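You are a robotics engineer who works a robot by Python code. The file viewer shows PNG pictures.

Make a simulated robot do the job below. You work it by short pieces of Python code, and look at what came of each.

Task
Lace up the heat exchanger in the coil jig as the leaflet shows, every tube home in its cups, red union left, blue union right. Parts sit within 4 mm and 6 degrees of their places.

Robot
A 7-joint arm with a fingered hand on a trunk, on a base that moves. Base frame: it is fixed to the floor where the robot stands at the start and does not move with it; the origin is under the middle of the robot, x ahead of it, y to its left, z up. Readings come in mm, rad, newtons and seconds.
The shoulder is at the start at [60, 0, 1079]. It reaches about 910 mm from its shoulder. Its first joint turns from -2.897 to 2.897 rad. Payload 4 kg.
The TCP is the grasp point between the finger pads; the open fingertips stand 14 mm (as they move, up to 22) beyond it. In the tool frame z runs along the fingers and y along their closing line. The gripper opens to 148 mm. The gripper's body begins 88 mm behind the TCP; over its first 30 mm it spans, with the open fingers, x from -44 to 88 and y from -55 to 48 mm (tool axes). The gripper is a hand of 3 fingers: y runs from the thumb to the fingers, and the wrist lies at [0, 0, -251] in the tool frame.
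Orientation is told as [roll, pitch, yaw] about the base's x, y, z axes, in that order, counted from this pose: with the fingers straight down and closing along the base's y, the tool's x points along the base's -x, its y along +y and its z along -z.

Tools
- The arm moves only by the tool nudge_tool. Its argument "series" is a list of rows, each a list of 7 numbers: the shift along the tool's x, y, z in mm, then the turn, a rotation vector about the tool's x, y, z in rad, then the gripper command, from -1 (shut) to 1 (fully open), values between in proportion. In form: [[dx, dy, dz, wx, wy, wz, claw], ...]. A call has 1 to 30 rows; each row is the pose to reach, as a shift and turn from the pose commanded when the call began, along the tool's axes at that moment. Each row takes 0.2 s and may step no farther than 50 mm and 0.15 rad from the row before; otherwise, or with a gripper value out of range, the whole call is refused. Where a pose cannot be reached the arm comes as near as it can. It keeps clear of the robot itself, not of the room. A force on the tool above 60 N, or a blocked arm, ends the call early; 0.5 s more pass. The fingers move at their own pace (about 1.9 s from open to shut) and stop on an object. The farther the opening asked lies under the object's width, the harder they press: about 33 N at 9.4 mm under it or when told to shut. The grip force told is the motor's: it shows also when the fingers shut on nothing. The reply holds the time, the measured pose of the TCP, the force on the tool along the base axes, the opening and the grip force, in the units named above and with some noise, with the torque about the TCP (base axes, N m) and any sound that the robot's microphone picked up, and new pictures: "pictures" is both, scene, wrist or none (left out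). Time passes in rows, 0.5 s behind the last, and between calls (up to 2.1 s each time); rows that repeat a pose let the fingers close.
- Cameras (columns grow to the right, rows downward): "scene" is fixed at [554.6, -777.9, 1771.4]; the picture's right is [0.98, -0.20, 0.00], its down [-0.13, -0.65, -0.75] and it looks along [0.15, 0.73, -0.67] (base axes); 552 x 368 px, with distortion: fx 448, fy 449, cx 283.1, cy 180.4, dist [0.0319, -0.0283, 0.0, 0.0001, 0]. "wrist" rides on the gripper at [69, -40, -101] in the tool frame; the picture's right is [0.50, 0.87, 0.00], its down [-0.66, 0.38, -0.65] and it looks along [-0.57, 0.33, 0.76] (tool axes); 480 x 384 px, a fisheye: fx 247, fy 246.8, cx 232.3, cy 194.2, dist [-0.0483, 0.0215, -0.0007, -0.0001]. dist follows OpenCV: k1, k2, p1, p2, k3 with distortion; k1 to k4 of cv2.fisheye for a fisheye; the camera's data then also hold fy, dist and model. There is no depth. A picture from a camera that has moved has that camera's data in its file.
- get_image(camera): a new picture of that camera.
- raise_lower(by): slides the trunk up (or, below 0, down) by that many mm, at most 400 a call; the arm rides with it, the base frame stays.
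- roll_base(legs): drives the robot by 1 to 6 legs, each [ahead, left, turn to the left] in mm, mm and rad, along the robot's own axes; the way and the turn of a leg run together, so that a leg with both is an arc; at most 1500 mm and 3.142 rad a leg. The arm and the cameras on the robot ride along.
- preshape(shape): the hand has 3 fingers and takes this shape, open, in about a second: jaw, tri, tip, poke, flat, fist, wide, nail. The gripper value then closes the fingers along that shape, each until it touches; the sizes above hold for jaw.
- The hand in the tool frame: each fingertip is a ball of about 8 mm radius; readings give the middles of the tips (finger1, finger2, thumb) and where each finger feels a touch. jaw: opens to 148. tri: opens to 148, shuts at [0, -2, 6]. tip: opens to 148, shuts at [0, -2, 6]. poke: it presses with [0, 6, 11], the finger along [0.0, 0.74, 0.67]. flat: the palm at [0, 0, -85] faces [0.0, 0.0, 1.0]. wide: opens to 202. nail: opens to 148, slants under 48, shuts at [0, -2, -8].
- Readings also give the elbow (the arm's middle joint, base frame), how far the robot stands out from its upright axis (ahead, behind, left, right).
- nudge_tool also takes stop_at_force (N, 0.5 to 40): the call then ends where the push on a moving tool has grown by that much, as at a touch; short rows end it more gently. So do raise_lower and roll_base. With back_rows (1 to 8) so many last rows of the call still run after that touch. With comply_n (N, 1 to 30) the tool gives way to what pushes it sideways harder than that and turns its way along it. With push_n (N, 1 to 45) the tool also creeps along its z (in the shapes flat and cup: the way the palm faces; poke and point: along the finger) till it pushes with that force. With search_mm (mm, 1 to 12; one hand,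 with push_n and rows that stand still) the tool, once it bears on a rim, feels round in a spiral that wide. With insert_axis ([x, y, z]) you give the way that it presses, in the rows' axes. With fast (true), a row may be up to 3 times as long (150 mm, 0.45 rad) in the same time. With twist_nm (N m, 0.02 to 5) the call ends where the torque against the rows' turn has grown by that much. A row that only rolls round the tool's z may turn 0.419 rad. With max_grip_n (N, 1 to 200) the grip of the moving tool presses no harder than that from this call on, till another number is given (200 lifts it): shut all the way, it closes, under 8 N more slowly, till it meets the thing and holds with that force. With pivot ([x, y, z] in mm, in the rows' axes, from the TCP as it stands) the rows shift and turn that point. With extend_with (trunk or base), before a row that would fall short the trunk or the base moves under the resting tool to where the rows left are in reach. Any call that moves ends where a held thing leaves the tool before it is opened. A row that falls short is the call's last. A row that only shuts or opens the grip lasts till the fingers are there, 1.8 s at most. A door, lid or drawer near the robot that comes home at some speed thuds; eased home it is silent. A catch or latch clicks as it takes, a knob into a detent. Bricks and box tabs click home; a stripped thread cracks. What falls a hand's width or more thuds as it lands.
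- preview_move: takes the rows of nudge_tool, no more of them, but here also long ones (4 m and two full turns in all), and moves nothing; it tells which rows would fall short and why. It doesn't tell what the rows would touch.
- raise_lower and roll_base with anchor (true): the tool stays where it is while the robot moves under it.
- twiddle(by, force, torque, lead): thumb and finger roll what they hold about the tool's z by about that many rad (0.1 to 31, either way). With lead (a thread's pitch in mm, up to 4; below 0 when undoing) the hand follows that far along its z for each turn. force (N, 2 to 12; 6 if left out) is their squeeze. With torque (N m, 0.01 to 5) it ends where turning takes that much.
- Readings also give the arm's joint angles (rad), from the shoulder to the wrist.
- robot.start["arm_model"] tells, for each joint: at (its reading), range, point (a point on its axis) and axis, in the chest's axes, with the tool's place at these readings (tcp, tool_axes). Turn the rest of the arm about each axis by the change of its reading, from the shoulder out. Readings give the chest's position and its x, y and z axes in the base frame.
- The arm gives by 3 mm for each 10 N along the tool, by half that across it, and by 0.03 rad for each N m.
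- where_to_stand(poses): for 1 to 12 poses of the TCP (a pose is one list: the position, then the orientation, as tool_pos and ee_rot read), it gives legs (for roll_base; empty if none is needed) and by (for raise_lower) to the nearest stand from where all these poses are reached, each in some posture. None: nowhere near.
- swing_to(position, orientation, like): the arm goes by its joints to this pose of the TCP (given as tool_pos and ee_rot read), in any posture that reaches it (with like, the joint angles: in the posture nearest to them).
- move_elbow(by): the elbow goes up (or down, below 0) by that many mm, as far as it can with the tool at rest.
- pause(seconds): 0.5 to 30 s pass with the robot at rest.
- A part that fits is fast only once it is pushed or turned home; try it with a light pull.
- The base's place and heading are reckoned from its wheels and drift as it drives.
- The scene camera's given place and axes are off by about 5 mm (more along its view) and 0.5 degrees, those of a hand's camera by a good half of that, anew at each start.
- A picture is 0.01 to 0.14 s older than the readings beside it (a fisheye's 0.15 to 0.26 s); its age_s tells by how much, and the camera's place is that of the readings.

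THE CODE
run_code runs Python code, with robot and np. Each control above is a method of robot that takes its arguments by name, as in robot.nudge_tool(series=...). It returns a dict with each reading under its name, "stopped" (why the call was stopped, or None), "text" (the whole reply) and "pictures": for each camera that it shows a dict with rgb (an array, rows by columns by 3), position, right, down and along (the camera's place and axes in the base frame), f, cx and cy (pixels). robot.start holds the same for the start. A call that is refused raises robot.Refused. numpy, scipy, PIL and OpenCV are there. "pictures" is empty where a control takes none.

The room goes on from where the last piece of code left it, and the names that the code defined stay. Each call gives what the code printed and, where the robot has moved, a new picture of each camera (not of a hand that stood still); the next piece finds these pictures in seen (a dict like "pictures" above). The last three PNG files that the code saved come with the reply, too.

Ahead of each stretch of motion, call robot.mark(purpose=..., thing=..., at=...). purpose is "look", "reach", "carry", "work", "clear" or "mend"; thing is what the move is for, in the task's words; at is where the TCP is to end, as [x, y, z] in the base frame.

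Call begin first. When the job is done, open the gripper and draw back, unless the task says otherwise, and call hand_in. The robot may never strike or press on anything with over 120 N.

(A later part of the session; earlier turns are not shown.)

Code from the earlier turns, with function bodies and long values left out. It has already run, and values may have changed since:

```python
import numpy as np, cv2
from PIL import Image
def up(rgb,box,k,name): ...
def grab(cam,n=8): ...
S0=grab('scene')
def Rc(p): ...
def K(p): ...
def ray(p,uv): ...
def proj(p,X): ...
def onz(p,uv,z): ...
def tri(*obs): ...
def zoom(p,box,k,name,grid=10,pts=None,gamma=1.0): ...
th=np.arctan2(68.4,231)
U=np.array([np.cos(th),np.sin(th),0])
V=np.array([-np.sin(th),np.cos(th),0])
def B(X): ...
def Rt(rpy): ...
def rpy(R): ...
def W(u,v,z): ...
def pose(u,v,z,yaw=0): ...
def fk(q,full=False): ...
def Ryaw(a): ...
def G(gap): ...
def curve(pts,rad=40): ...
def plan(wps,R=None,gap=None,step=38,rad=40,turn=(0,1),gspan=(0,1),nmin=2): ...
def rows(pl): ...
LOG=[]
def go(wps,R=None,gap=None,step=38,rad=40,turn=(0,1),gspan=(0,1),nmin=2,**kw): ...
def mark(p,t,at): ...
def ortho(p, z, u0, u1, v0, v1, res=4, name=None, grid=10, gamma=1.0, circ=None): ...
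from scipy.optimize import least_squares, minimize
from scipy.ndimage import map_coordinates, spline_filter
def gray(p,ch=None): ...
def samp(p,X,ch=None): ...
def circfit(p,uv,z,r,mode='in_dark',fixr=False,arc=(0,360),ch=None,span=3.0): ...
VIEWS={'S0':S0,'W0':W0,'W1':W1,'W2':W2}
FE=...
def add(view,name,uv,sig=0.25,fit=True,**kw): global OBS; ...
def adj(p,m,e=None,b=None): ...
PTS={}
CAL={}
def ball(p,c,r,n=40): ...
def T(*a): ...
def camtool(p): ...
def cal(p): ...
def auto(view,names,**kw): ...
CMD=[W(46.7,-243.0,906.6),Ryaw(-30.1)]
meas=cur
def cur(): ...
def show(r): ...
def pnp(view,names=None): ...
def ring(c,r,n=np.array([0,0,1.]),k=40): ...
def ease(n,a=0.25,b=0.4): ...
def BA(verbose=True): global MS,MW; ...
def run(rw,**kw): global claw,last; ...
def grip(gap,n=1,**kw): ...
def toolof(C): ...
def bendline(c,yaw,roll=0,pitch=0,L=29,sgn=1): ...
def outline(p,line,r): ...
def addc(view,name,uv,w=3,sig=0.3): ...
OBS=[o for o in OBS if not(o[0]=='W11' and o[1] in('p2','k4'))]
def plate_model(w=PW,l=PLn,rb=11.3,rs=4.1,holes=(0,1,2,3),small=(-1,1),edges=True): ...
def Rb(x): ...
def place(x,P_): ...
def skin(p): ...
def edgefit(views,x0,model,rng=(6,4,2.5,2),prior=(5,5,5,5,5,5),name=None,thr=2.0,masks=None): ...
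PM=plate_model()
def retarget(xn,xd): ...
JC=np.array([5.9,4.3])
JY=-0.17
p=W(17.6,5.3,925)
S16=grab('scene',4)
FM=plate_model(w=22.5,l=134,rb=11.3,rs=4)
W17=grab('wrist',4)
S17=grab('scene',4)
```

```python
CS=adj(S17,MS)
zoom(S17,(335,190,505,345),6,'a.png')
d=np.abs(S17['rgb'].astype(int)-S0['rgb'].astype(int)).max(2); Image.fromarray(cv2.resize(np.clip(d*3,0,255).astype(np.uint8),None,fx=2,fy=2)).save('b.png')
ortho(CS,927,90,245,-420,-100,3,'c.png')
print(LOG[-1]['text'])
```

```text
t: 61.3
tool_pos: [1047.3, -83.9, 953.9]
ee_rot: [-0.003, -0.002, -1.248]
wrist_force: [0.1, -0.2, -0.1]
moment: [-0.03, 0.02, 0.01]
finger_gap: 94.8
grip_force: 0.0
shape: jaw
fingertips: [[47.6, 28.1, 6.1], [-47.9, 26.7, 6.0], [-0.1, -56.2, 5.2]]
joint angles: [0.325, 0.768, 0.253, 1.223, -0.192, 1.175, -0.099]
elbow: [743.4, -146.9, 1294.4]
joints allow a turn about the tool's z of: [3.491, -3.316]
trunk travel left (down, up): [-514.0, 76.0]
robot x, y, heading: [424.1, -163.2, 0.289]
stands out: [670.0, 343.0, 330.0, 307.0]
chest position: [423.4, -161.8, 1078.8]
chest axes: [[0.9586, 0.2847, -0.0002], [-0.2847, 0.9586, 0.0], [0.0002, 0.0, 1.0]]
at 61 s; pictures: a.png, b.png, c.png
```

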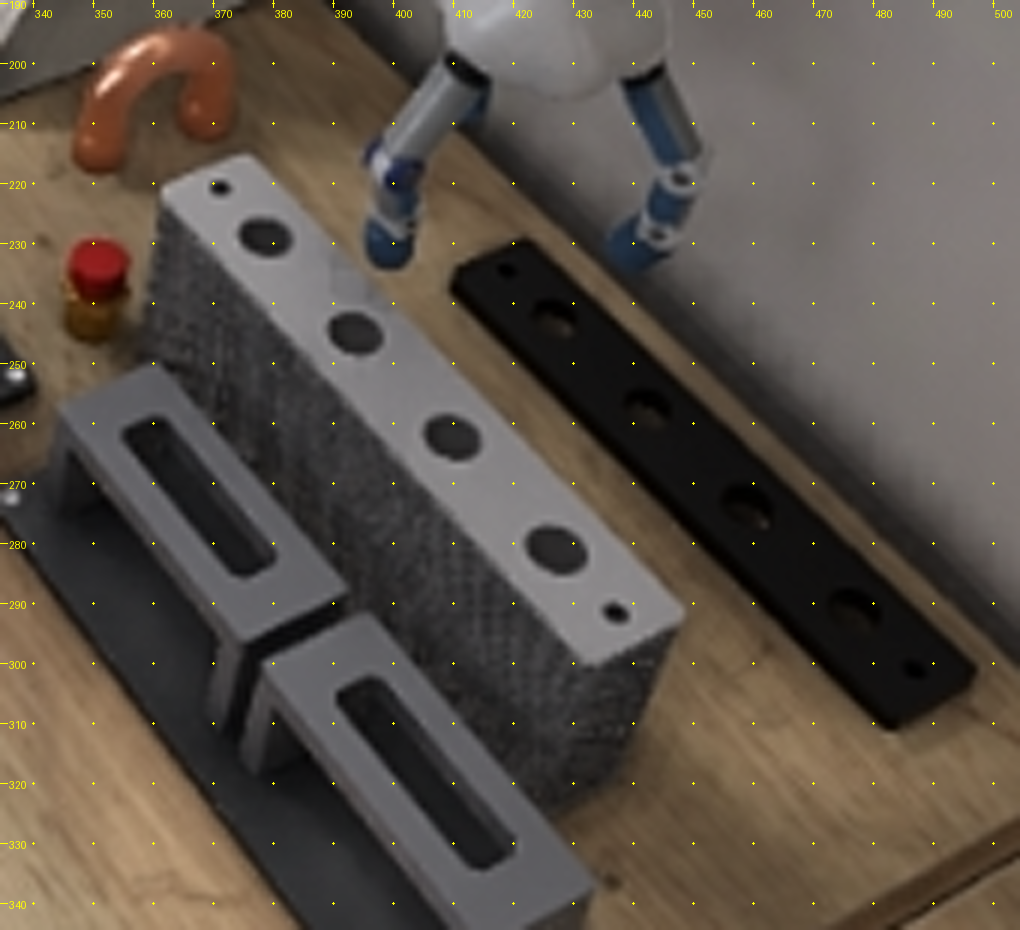

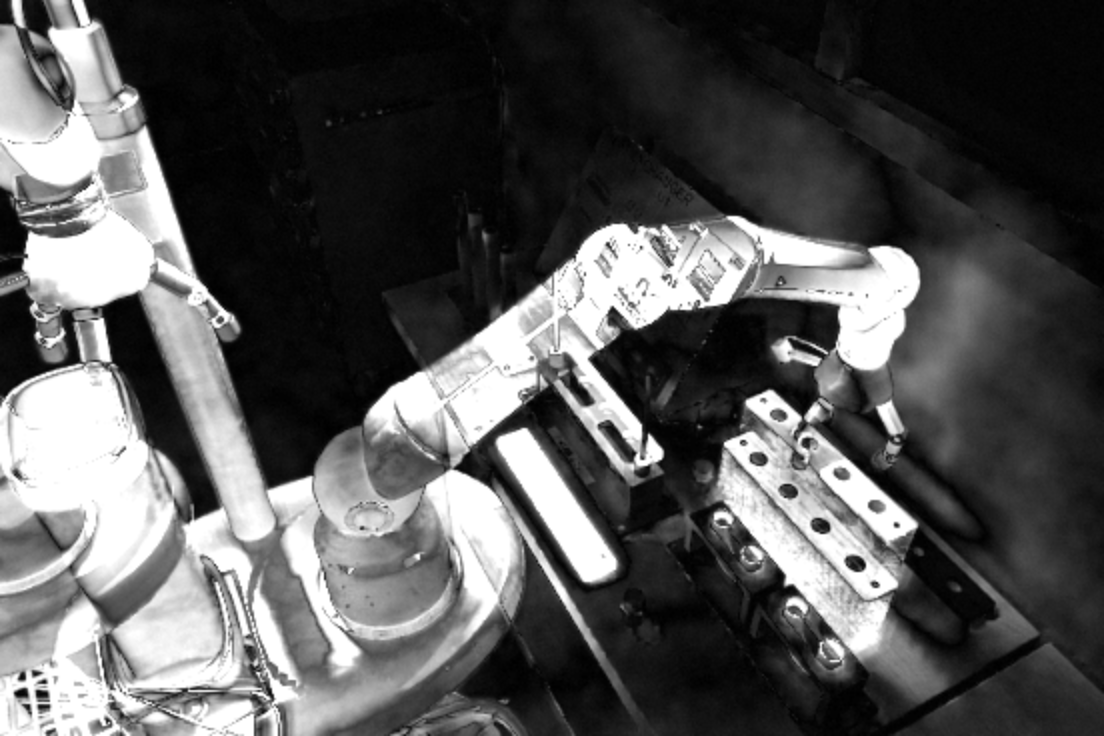

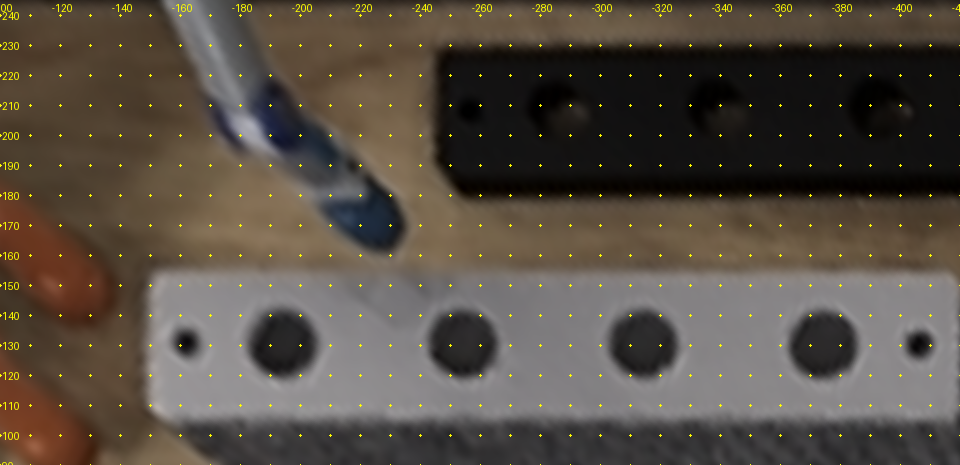

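```python
VIEWS['S17']=S17
FE['qL']=FE['qR']=(831,4,'in_dark'); FE['g1']=FE['g2']=FE['g3']=(927,11.3,'in_dark')
add('S17','qL',(418.8,234.5),.4); add('S17','qR',(487,301),.4); add('W17','qL',(308,106.3)); add('W17','qR',(197.3,240))
add('W1','qR',(116.5,153.7),.5); add('W2','qR',(123.3,229.3),.5)
add('S17','g1',(378.7,229)); add('W17','g1',(173,20.5))
add('W17','hBLtop',(77.5,14.3),.7,False)
BA(['qL','qR','g1','hBLtop'])
C17=CAL['W17']; CS=CAL['S17']; print(B(toolof(C17)[0]))
FM=plate_model(w=24,l=134,rb=11.3,rs=4.1)
xf=edgefit([C17,CS],[130.5,-284.3,927,0,0,0],FM,rng=(3,2,1.5),prior=(3,3,2,.05,.05,1),name=['a.png','b.png'])
xq=edgefit([C17],[281,-322,831,0,0,0],PM,rng=(5,3,2,1.5),prior=(5,5,.3,.05,.05,2),name=['c.png'])
```

```text
S17 qL [418.91 234.56] d [0.1 0.1] r 3.9 q 3.1
S17 qR [486.92 301.2 ] d [-0.1  0.2] r 4.1 q 2.7
W17 qL [308.41 107.  ] d [0.4 0.7] r 4.2 q 1.9
W17 qR [197.47 240.13] d [0.2 0.1] r 3.9 q 2.2
W1 qR [116.71 153.83] d [0.2 0.1] r 3.8 q 2.0
W2 qR [123.41 229.29] d [ 0.1 -0. ] r 4.0 q 2.5
S17 g1 [378.73 229.07] d [0.  0.1] r 11.1 q 7.9
W17 g1 [172.44  20.83] d [-0.6  0.3] r 11.4 q 7.7
wrist [-0.08  1.77  0.28] [-0.1  -0.06  0.09] sd [0.26 1.16 1.26] [0.1  0.09 0.1 ] scene [ 3.6 -0.5 -6.7] [0.4  0.   0.02]
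view shifts {'W6': [0.5, 0.2, 1.8], 'W7': [0.1, 0.7, -0.4], 'W8': [0.1, -0.0, 0.1], 'W9': [-0.3, -0.0, 0.0], 'W10': [0.1, -0.3, -0.3], 'W11': [0.1, -1.1, -1.1], 'W14': [-0.3, 0.1, 0.5], 'W17': [-1.1, 1.0, -0.2]}
g1 [ 143.5 -183.4  895.5] [0.9 2.1 7.2] S17:3.6 W17:1.3
hBLtop [  69.7 -205.5  892.6] [1.2 0.9 0.8] W2:0.4 S0:0.9 W3:0.6 W17:5.4
qL [ 289.6 -196.   813.6] [2.9 1.4 8.2] S17:2.3 W17:1.1
qR [ 285.7 -443.2  824.1] [1.3 1.2 2.4] S17:1.1 W17:0.2 W1:0.9 W2:1.6
[ 217.4 -231.7  954.2]
pose [ 129.72 -284.59  926.39    0.45   -3.52    0.18] n [35, 329] med 0.25 sd [0.1  0.15 0.16 0.13 0.45 0.08]
pose [ 274.37 -314.21  843.15    2.76   -0.01    1.14] n [217] med 0.28 sd [0.19 0.17 0.44 0.19 0.05 0.09]
at 61 s; pictures: a.png, b.png, c.png
```

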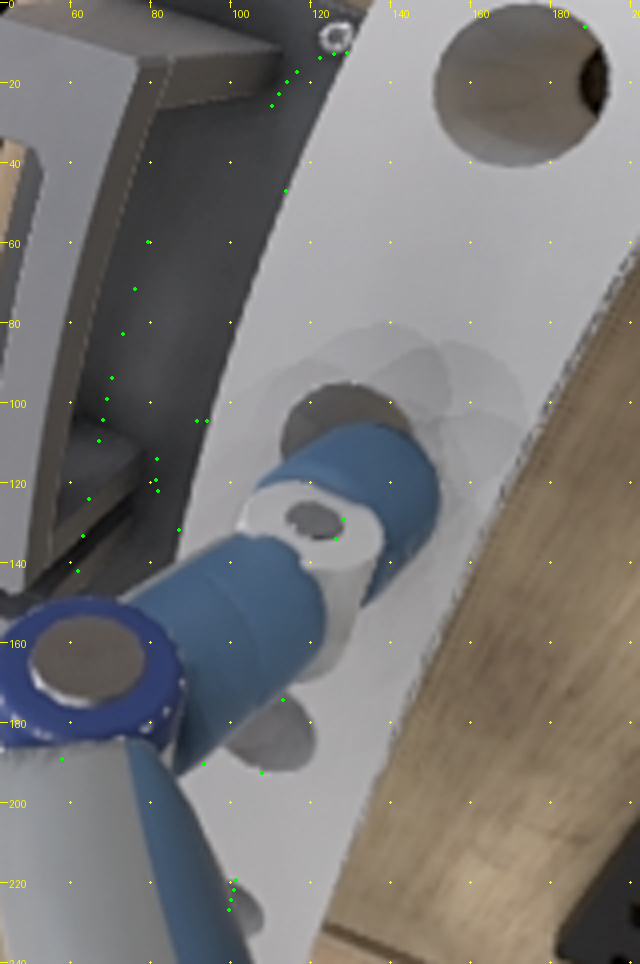

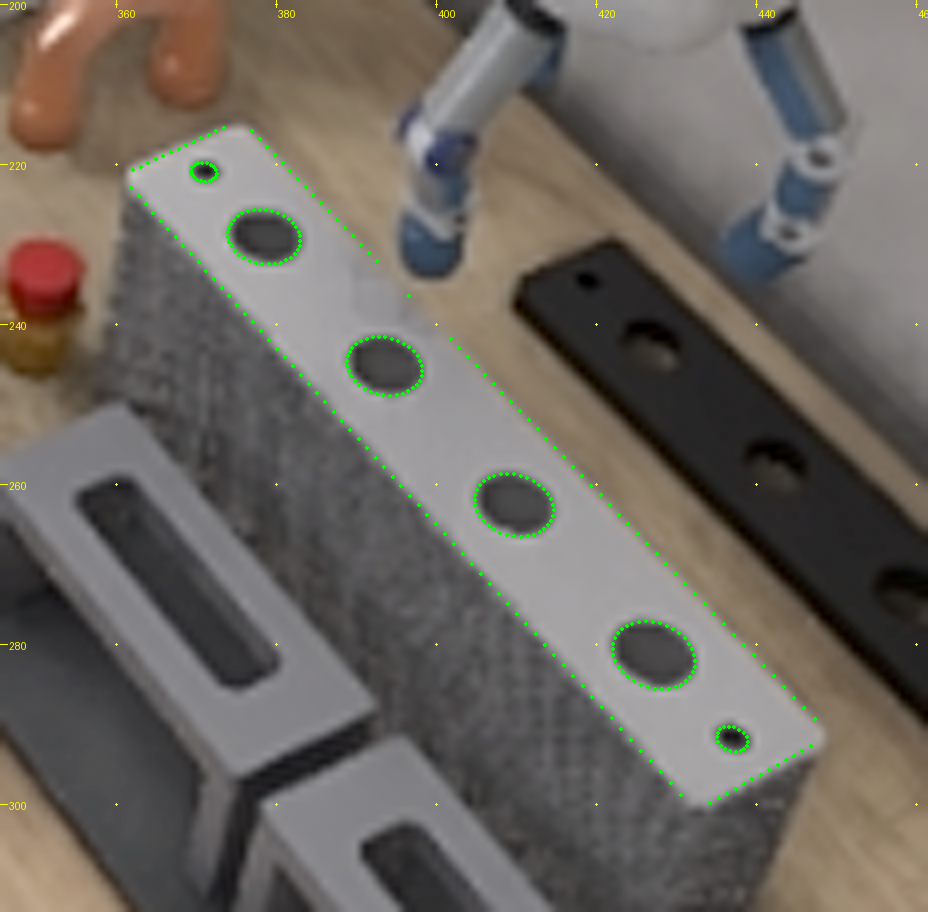

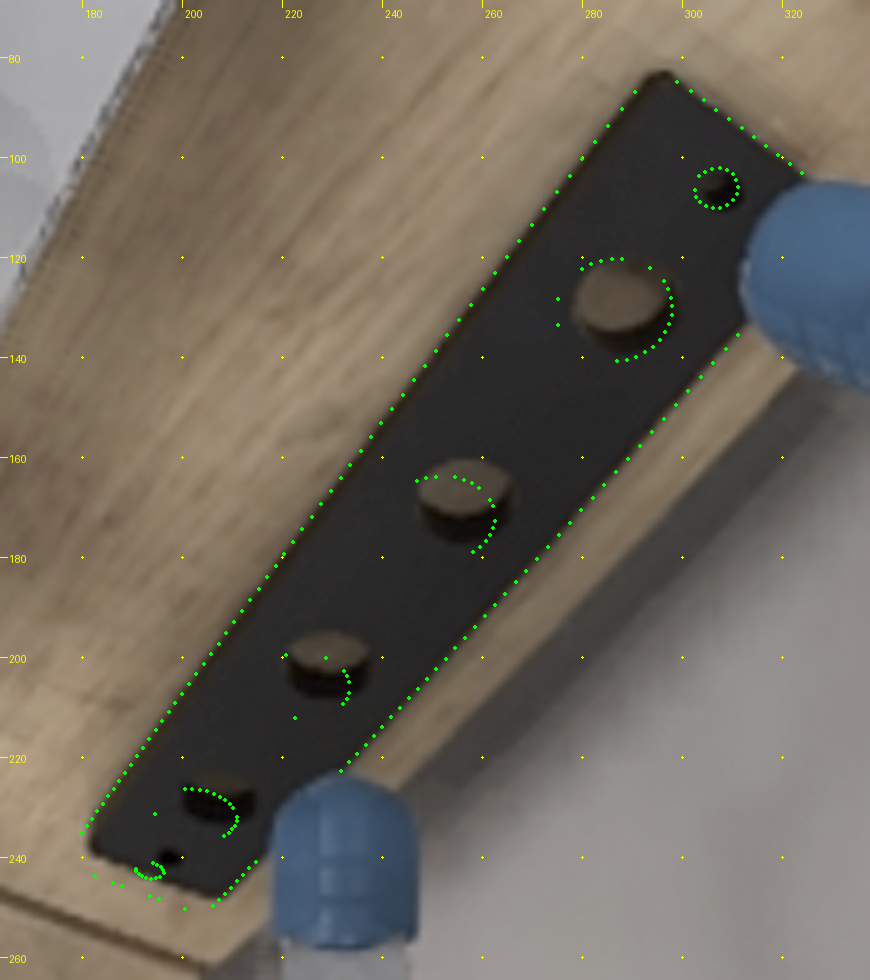

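```python
OBS=[o for o in OBS if not(o[0]=='W17' or o[1]=='g1')]
for n in ('g1','qL'): PTS.pop(n,None)
r=robot.pause(seconds=1.0); last=r; show(r)
W17=grab('wrist',4); S17=grab('scene',4); VIEWS['W17']=W17; VIEWS['S17']=S17
CS=adj(S17,MS)
ortho(CS,927,60,245,-450,-100,3,'a.png'); ortho(cal(W17),927,60,245,-450,-100,3,'b.png')
zoom(W17,(0,0,480,340),3,'c.png',grid=20,gamma=0.7)
```

```text
t 62.3 stop None | uvz [ 218.2 -232.5  954.1] | cam [ 218.6 -232.6  954.8] [ -0.03  -0.04 -88.1 ] | cmd [ 218.6 -232.9  955. ] [  0.   0. -88.]
    F(uvz) [0.2 0.  0.3] M [-0.01  0.    0.01] gap 94.8 grip 0.1
    mean force: [-0.01, 0.01, -0.16]
    fingertips: [[47.6, 28.1, 6.1], [-47.9, 26.7, 6.0], [-0.1, -56.2, 5.2]]
    joint angles: [0.325, 0.766, 0.253, 1.225, -0.192, 1.173, -0.099]
    trunk travel left (down, up): [-514.0, 76.0]
at 62 s; pictures: scene, wrist, a.png, b.png, c.png
```

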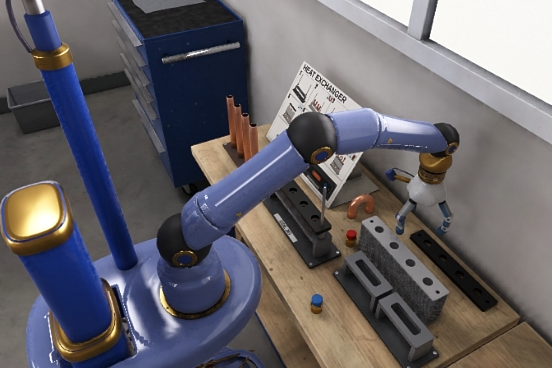

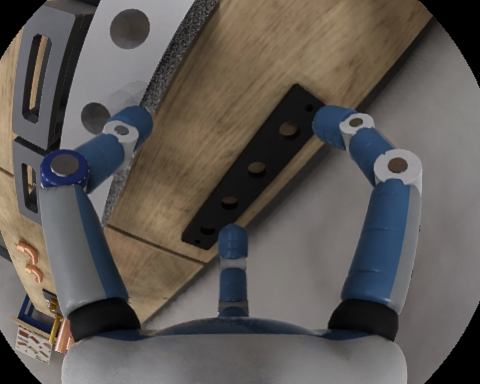

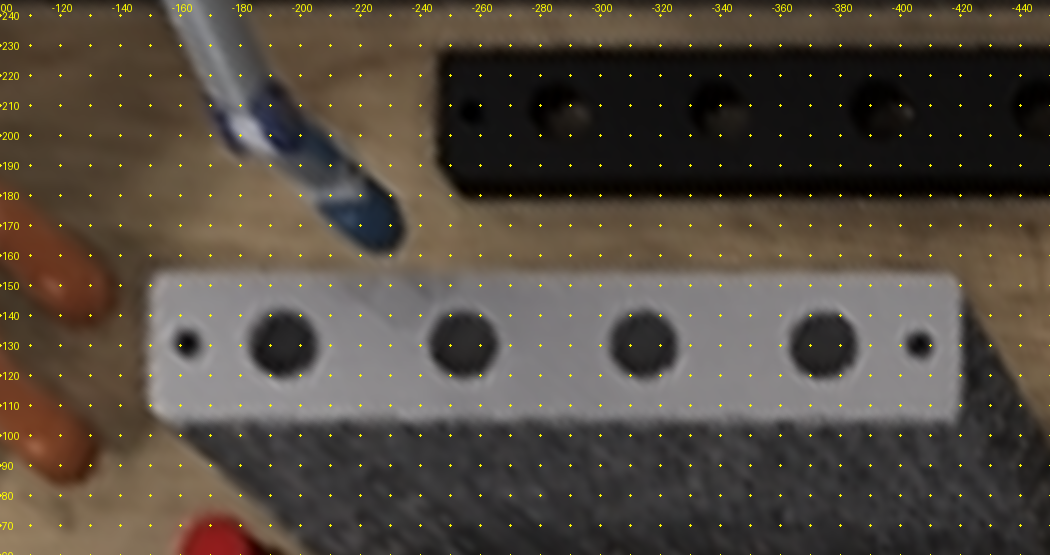

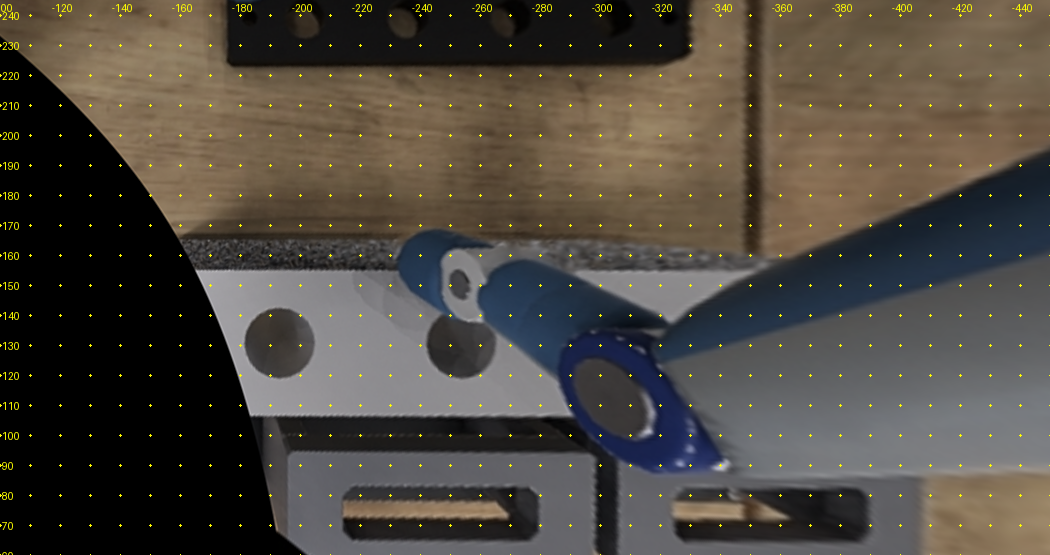

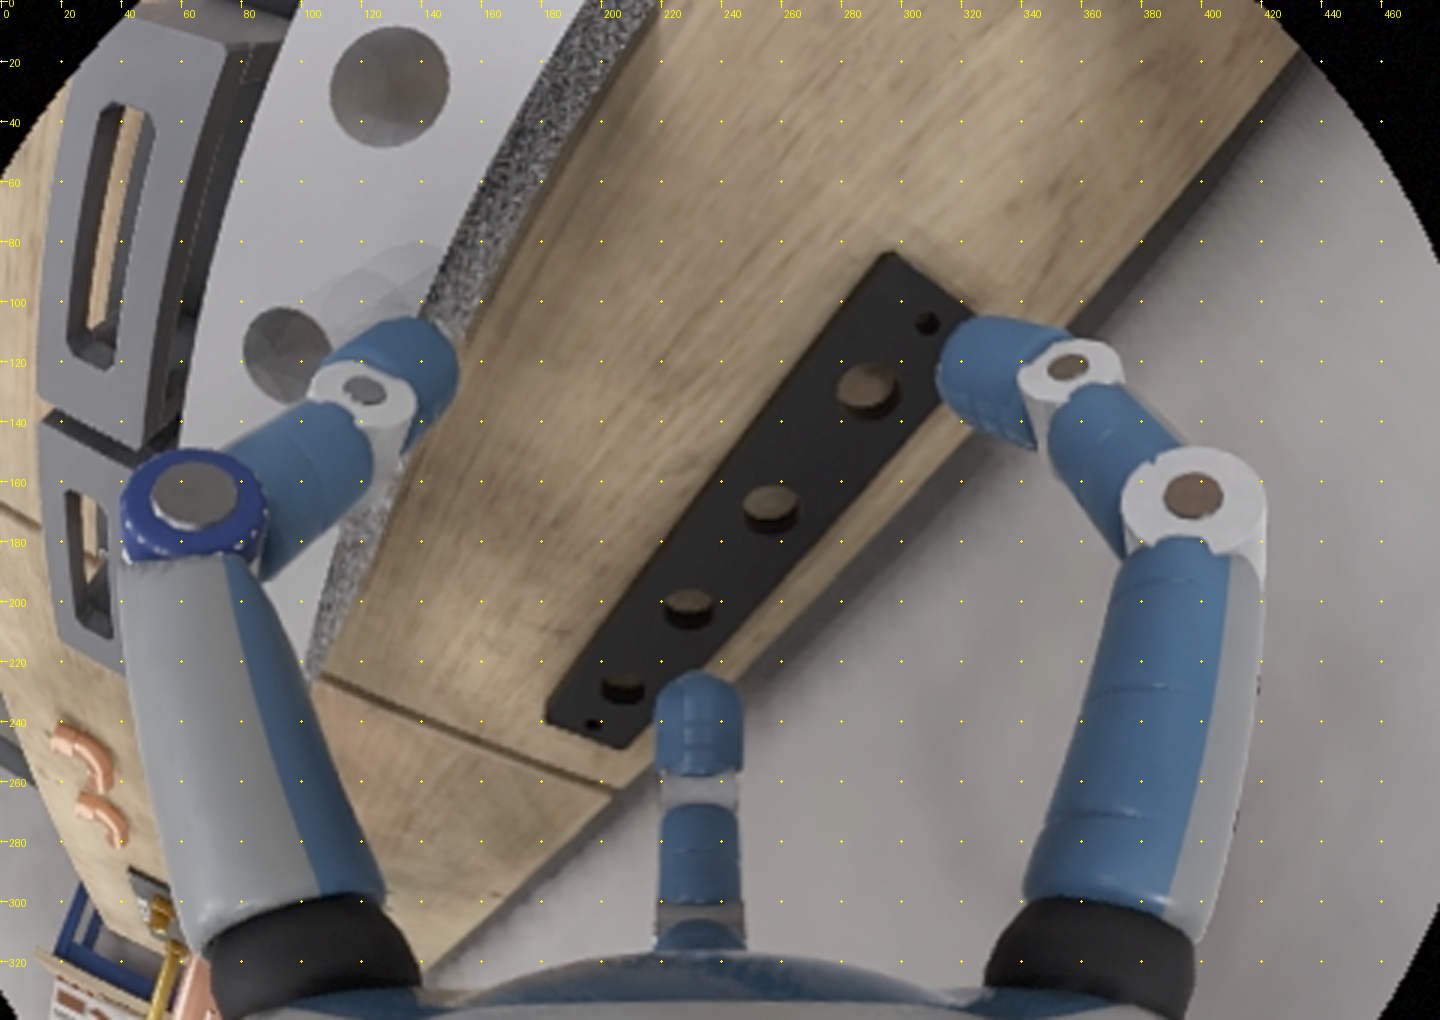

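```python
def edgefit(views,x0,model,rng=(6,4,2.5,2),prior=(5,5,5,5,5,5),name=None,thr=2.0,masks=None,quiet=False):
    P_,N,K_=model[:3]; Tn=model[3] if len(model)>3 else np.cross(N,[0,0,1.]); x=np.array(x0,float); x0=x.copy()
    for rg in rng:
        meas_=[]
        for vi,p in enumerate(views):
            if 'glog' not in p: p['glog']=spline_filter(40*np.log(p['rgb'].astype(float).mean(2)+12),3)
            uv=proj(p,place(x,P_))
            tg=proj(p,place(x,P_+0.3*Tn))-uv; tg/=np.linalg.norm(tg,axis=1,keepdims=True); n=np.c_[-tg[:,1],tg[:,0]]
            h,w_=p['rgb'].shape[:2]; ok=(uv[:,0]>4)&(uv[:,0]<w_-5)&(uv[:,1]>4)&(uv[:,1]<h-5)
            if p['model']=='fisheye': ok&=(np.hypot(uv[:,0]-p['cx'],uv[:,1]-p['cy'])<245)&(uv[:,1]<315)
            iu=np.clip(uv.round().astype(int),0,[w_-1,h-1]); ok&=~skin(p)[iu[:,1],iu[:,0]]
            if masks is not None and masks[vi] is not None: ok&=masks[vi](uv,K_)
            s=np.arange(-rg-1,rg+1.01,.125); q=uv[:,None]+n[:,None]*s[None,:,None]
            g=map_coordinates(p['glog'],[q[...,1],q[...,0]],order=3,prefilter=False,mode='nearest'); d=np.abs(g[:,8:]-g[:,:-8]); sc=s[4:-4]
            j=np.argmax(d*np.exp(-(sc/rg)**2*0.7),1); i=np.arange(len(j))
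            for _ in range(6): j=np.clip(j+(d[i,np.minimum(j+1,d.shape[1]-1)]>d[i,j])-(d[i,np.maximum(j-1,0)]>d[i,j]).astype(int),0,d.shape[1]-1)
            ok&=(d[i,j]>thr)&(j>0)&(j<d.shape[1]-1)
            meas_.append((p,ok,uv+n*sc[j][:,None],n))
        def e(x): return np.concatenate([((proj(p,place(x,P_[ok]))-m[ok])*n[ok]).sum(1) for p,ok,m,n in meas_])
        def f(x): r=e(x)/.4; return np.r_[0.5*np.sign(r)*np.sqrt(np.log1p(r*r)),(x-x0)/np.array(prior)]
        res=least_squares(f,x); x=res.x
    if not quiet: print('pose',x.round(2),'n',[int(m[1].sum()) for m in meas_],'med',np.median(np.abs(e(x))).round(2),'sd',np.sqrt(np.diag(np.linalg.inv(res.jac.T@res.jac))).round(2))
    if name:
        for (p,ok,m,n),nm in zip(meas_,name):
            if not nm: continue
            uv=proj(p,place(x,P_[ok])); h,w_=p['rgb'].shape[:2]; b=(max(0,int(uv[:,0].min())-15),max(0,int(uv[:,1].min())-15),min(w_,int(uv[:,0].max())+15),min(h,int(uv[:,1].max())+15))
            zoom(p,b,max(2,int(1000/max(b[2]-b[0],b[3]-b[1]))),nm,grid=20,pts=uv,gamma=0.7)
    return x
add('S17','qL',(418.8,234.5),.4); add('S17','qR',(487,301),.4); add('W17','qL',(308.8,107.3)); add('W17','qR',(197,241))
add('S17','g1',(378.7,229)); add('W17','g1',(129.5,28.5))
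BA(['qL','qR','g1'])
C17=CAL['W17']; CS=CAL['S17']; print(B(toolof(C17)[0]))
xf=edgefit([C17,CS],[130.5,-284.3,927,0,0,0],FM,rng=(3,2,1.5),prior=(3,3,2,.05,.05,1))
mark('reach','fin pack',W(143,-284,908))
r=go([W(170,-266,958),W(xf[0]+12.4,xf[1],956),W(xf[0]+12.4,xf[1],948)],R=Ryaw(-90+xf[5]),gap=92,step=30,rad=[20,6])
W18=grab('wrist',4); S18=grab('scene',4); VIEWS['W18']=W18
xf2=edgefit([cal(W18)],xf,FM,rng=(5,3,2,1.5),prior=(3,3,2,.1,.1,1),name=['a.png'])
```

```text
S17 qL [418.91 234.56] d [0.1 0.1] r 3.9 q 3.0
S17 qR [486.97 301.2 ] d [-0.   0.2] r 4.1 q 2.7
W17 qL [308.79 107.52] d [-0.   0.2] r 4.3 q 2.1
W17 qR [197.34 241.3 ] d [0.3 0.3] r 4.4 q 2.1
S17 g1 [378.75 229.01] d [0. 0.] r 11.1 q 8.0
W17 g1 [128.73  28.6 ] d [-0.8  0.1] r 11.6 q 7.1
wrist [-0.07  1.54  0.61] [-0.09 -0.07  0.13] sd [0.26 1.21 1.29] [0.1  0.09 0.1 ] scene [ 1.8 -1.1 -6.7] [0.36 0.08 0.03]
view shifts {'W6': [0.5, 0.3, 2.1], 'W7': [0.2, 0.8, -0.2], 'W8': [-0.1, -0.1, -0.0], 'W9': [-0.3, -0.1, 0.1], 'W10': [0.1, -0.5, -0.2], 'W11': [0.1, -1.2, -1.1], 'W14': [-0.5, 0.1, 0.7], 'W17': [0.1, 0.8, -0.4]}
g1 [ 129.  -193.2  921.3] [1.5 1.5 4.3] S17:1.6 W17:0.1
qL [ 291.2 -197.   815.7] [3.5 1.2 7.4] S17:1.9 W17:0.5
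qR [ 286.7 -442.5  826.3] [1.2 0.9 2.1] W1:0.1 W2:0.5 S17:0.3 W17:0.2
[ 218.7 -231.7  954.3]
pose [ 130.45 -283.14  925.53    0.01    0.      0.1 ] n [122, 329] med 0.39 sd [0.12 0.15 0.19 0.05 0.05 0.1 ]
t 63.7 stop None | uvz [ 141.8 -284.6  945.6] | cam [ 142.8 -286.   947.4] [ -0.26   0.12 -89.77] | cmd [ 142.8 -283.1  948. ] [  0.    0.  -89.9]
    F(uvz) [0. 0. 0.] M [ 0.01 -0.02  0.  ] gap 91.5 grip 0.0
    fingertips: [[47.4, 27.1, 5.9], [-47.3, 26.6, 5.8], [0.2, -53.5, 6.4]]
    joint angles: [0.504, 0.599, 0.279, 1.553, -0.183, 1.021, -0.176]
    trunk travel left (down, up): [-514.0, 76.0]
pose [ 131.53 -284.9   926.01    0.02   -0.01   -0.08] n [279] med 0.13 sd [0.06 0.11 0.16 0.07 0.1  0.04]
at 64 s; pictures: scene, wrist, a.png
```

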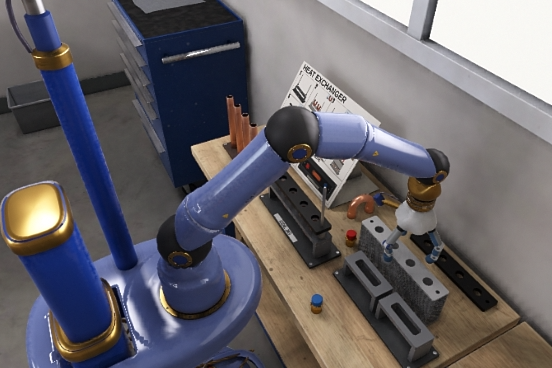

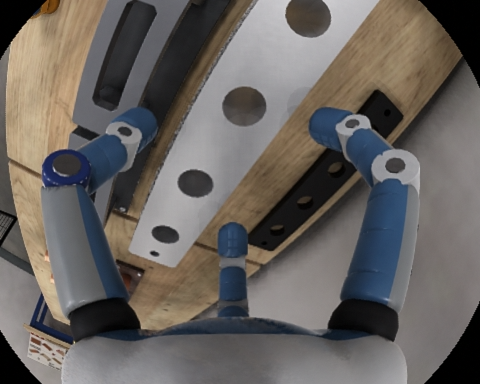

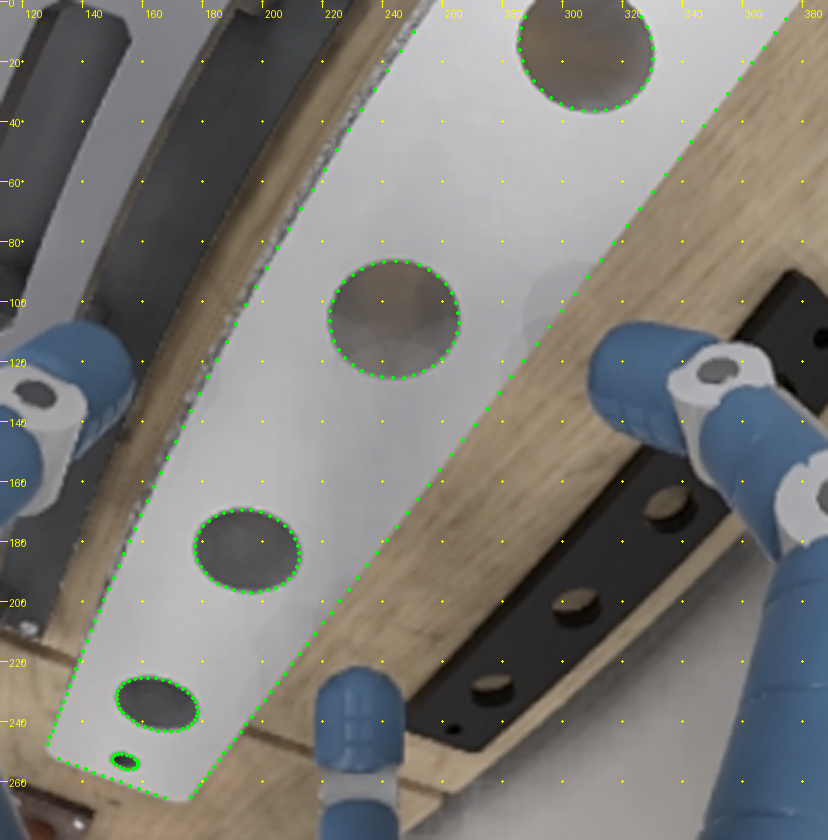

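```python
p=CMD[0]+1.1*U+1.1*V; p[2]=907
r=go([p],step=14,gap=86)
r=grip(None,max_grip_n=33)
W19=grab('wrist',4); S19=grab('scene',4)
x19=edgefit([cal(W19)],xf2,FM,rng=(8,5,3,2,1.5),prior=(3,3,2,2,2,2),name=['a.png'])
```

```text
t 65.1 stop None | uvz [ 142.6 -282.3  905.2] | cam [ 142.7 -284.8  906. ] [ -0.3    0.15 -89.8 ] | cmd [ 143.9 -282.   907. ] [  0.    0.  -89.9]
    F(uvz) [ 1.1 -0.1 -0.3] M [ 0.02 -0.01  0.  ] gap 85.5 grip 0.0
    fingertips: [[44.4, 25.0, 5.7], [-43.8, 25.6, 5.9], [-0.3, -50.8, 5.8]]
    joint angles: [0.49, 0.656, 0.262, 1.592, -0.199, 0.927, -0.161]
    trunk travel left (down, up): [-514.0, 76.0]
t 66.6 stop None | uvz [ 143.1 -282.   905.6] | cam [ 143.2 -284.6  906.4] [ -0.24   0.15 -89.81] | cmd [ 143.9 -282.   907. ] [  0.    0.  -89.9]
    F(uvz) [1.1 1.1 0.2] M [ 0.05 -0.02 -0.02] gap 63.9 grip 0.1
    mean force: [-0.14, 0.01, 0.08]
    fingertips: [[31.0, 19.2, 6.1], [-34.2, 20.3, 6.3], [0.1, -42.4, 5.4]]
    touch: [[30.4, 11.2, 5.9], -, [-0.1, -36.1, 5.8]]
    joint angles: [0.489, 0.654, 0.262, 1.592, -0.199, 0.927, -0.161]
    trunk travel left (down, up): [-514.0, 76.0]
pose [ 130.98 -285.17  927.41    0.12   -0.81   -0.14] n [256] med 0.25 sd [0.05 0.1  0.13 0.08 0.36 0.05]
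at 67 s; pictures: scene, wrist, a.png
```

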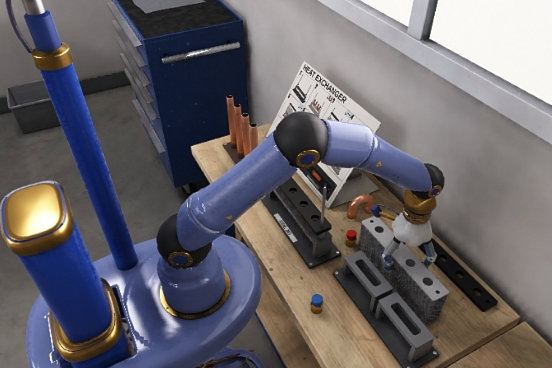

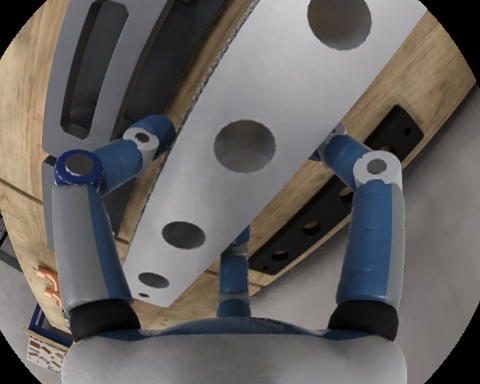

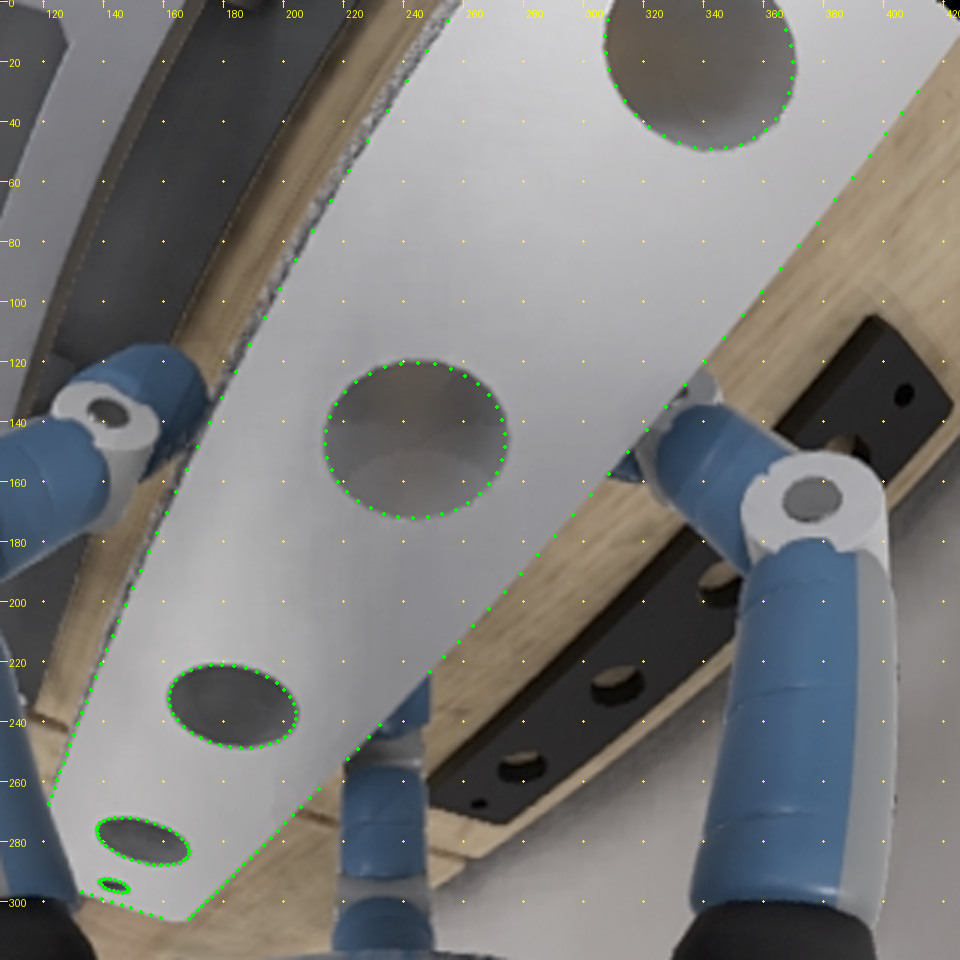

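```python
r=grip(None,max_grip_n=33)
if r['grip_force']>15:
    mark('carry','fin pack',W(18.3,4.3,1018))
    p=CMD[0]+[0,0,30]
    r=go([p],step=10)
W20=grab('wrist',4); S20=grab('scene',4)
x0=xf2.copy(); x0[2]+=meas()[0][2]-906
x20=edgefit([cal(W20)],x0,FM,rng=(8,5,3,2,1.5),prior=(3,3,3,3,3,2),name=['a.png'])
```

```text
t 67.3 stop None | uvz [ 142.5 -282.2  905. ] | cam [ 142.7 -284.7  905.8] [ -0.34   0.15 -89.84] | cmd [ 143.9 -282.   907. ] [  0.    0.  -89.9]
    F(uvz) [-1.9 -0.1  0. ] M [-0.    0.14  0.03] gap 54.4 grip 32.7
    mean force: [0.62, 0.64, 0.33]
    fingertips: [[13.1, 16.6, 2.3], [-17.0, 16.1, 1.3], [0.3, -41.6, 5.6]]
    touch: [[13.6, 11.4, 2.5], [-17.2, 10.7, 1.4], [-0.2, -37.0, 6.3]]
    joint angles: [0.489, 0.656, 0.262, 1.592, -0.199, 0.927, -0.161]
    trunk travel left (down, up): [-514.0, 76.0]
t 68.8 stop None | uvz [ 143.2 -284.3  934.9] | cam [ 143.7 -284.4  937.2] [ -0.2    0.18 -89.81] | cmd [ 143.9 -282.   937. ] [  0.    0.  -89.9]
    F(uvz) [-0.1  0.2 -3.4] M [ 0.01 -0.09  0.01] gap 50.9 grip 33.6
    fingertips: [[4.2, 13.0, -0.1], [-10.6, 12.8, -0.1], [0.1, -44.5, 5.9]]
    touch: [[3.0, 8.2, 2.1], [-9.8, 8.5, 3.7], [0.0, -39.5, 5.8]]
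    joint angles: [0.496, 0.611, 0.271, 1.564, -0.183, 0.995, -0.175]
    trunk travel left (down, up): [-514.0, 76.0]
pose [ 126.93 -286.31  958.92    1.29   -1.25   -1.83] n [243] med 0.14 sd [0.05 0.12 0.14 0.07 0.4  0.05]
at 69 s; pictures: scene, wrist, a.png
```

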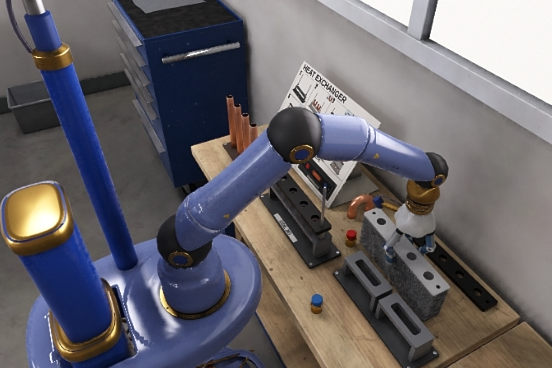

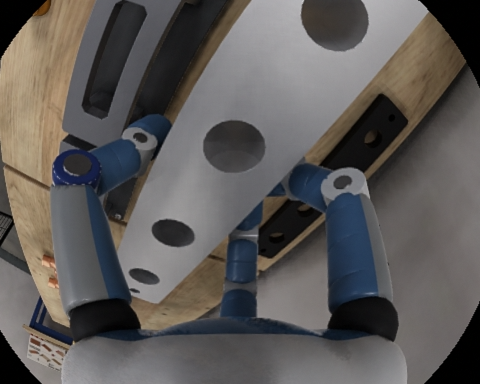

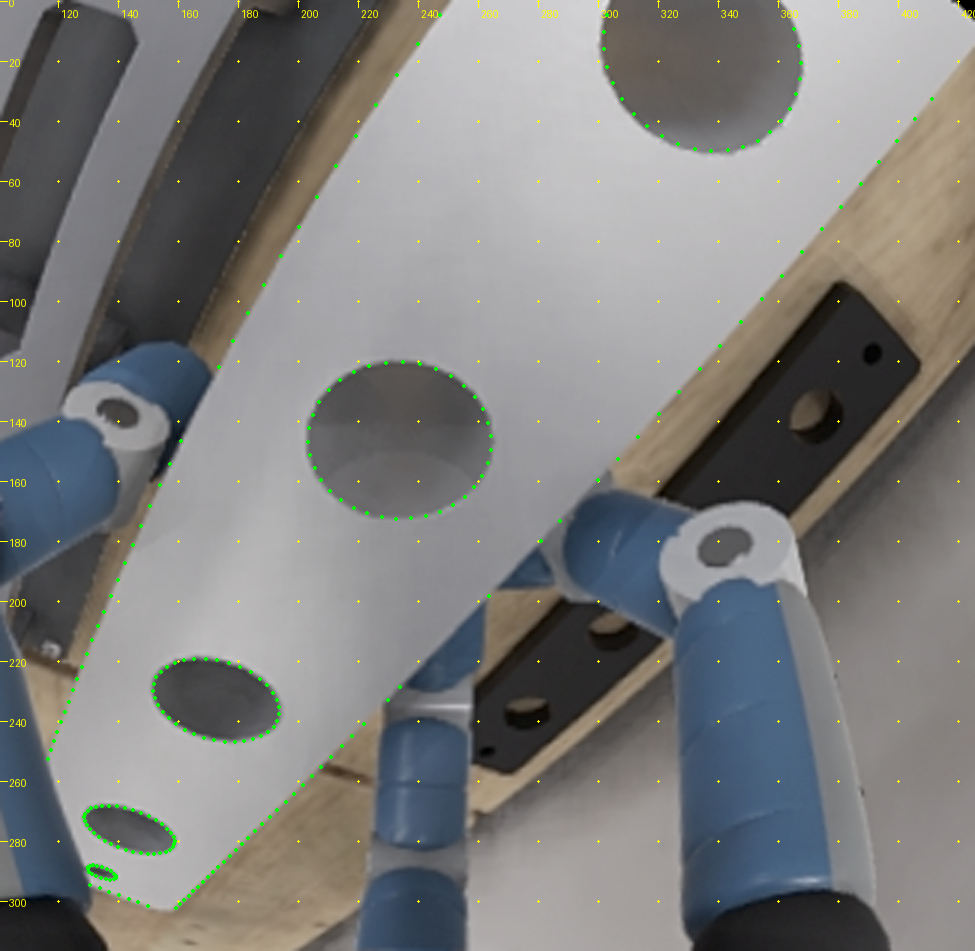

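```python
p,R=retarget(x20,[JC[0],JC[1],1184,0,0,JY]); print(B(p),np.degrees(rpy(R)-[0,0,th]))
r=go([W(135,-262,1185),p+[0,0,22],p],R=R,step=34,rad=[90,15])
W21=grab('wrist',4); S21=grab('scene',4); VIEWS['W21']=W21
zoom(W21,(0,0,480,340),3,'a.png',grid=20,gamma=0.7); zoom(S21,(250,50,370,210),7,'b.png')
```

```text
[  22.3    8.6 1161.6] [ -1.29766322  -1.24470586 -88.23450032]
t 73.7 stop None | uvz [  21.6    8.1 1160.8] | cam [  23.3    7.3 1161. ] [ -1.62  -1.26 -88.32] | cmd [  22.3    8.6 1161.6] [ -1.3   -1.24 -88.23]
    F(uvz) [ 0.6  0.1 -4.4] M [ 0.01 -0.04  0.02] gap 50.4 grip 33.3
    fingertips: [[4.2, 13.0, -0.1], [-11.3, 12.9, 1.0], [0.1, -44.5, 5.9]]
    touch: [[3.8, 7.8, 1.4], [-10.1, 8.0, 5.6], [0.1, -39.9, 6.4]]
    joint angles: [0.054, 0.12, 0.478, 1.569, -0.066, 1.499, 0.398]
    trunk travel left (down, up): [-514.0, 76.0]
at 74 s; pictures: scene, wrist, a.png, b.png
```

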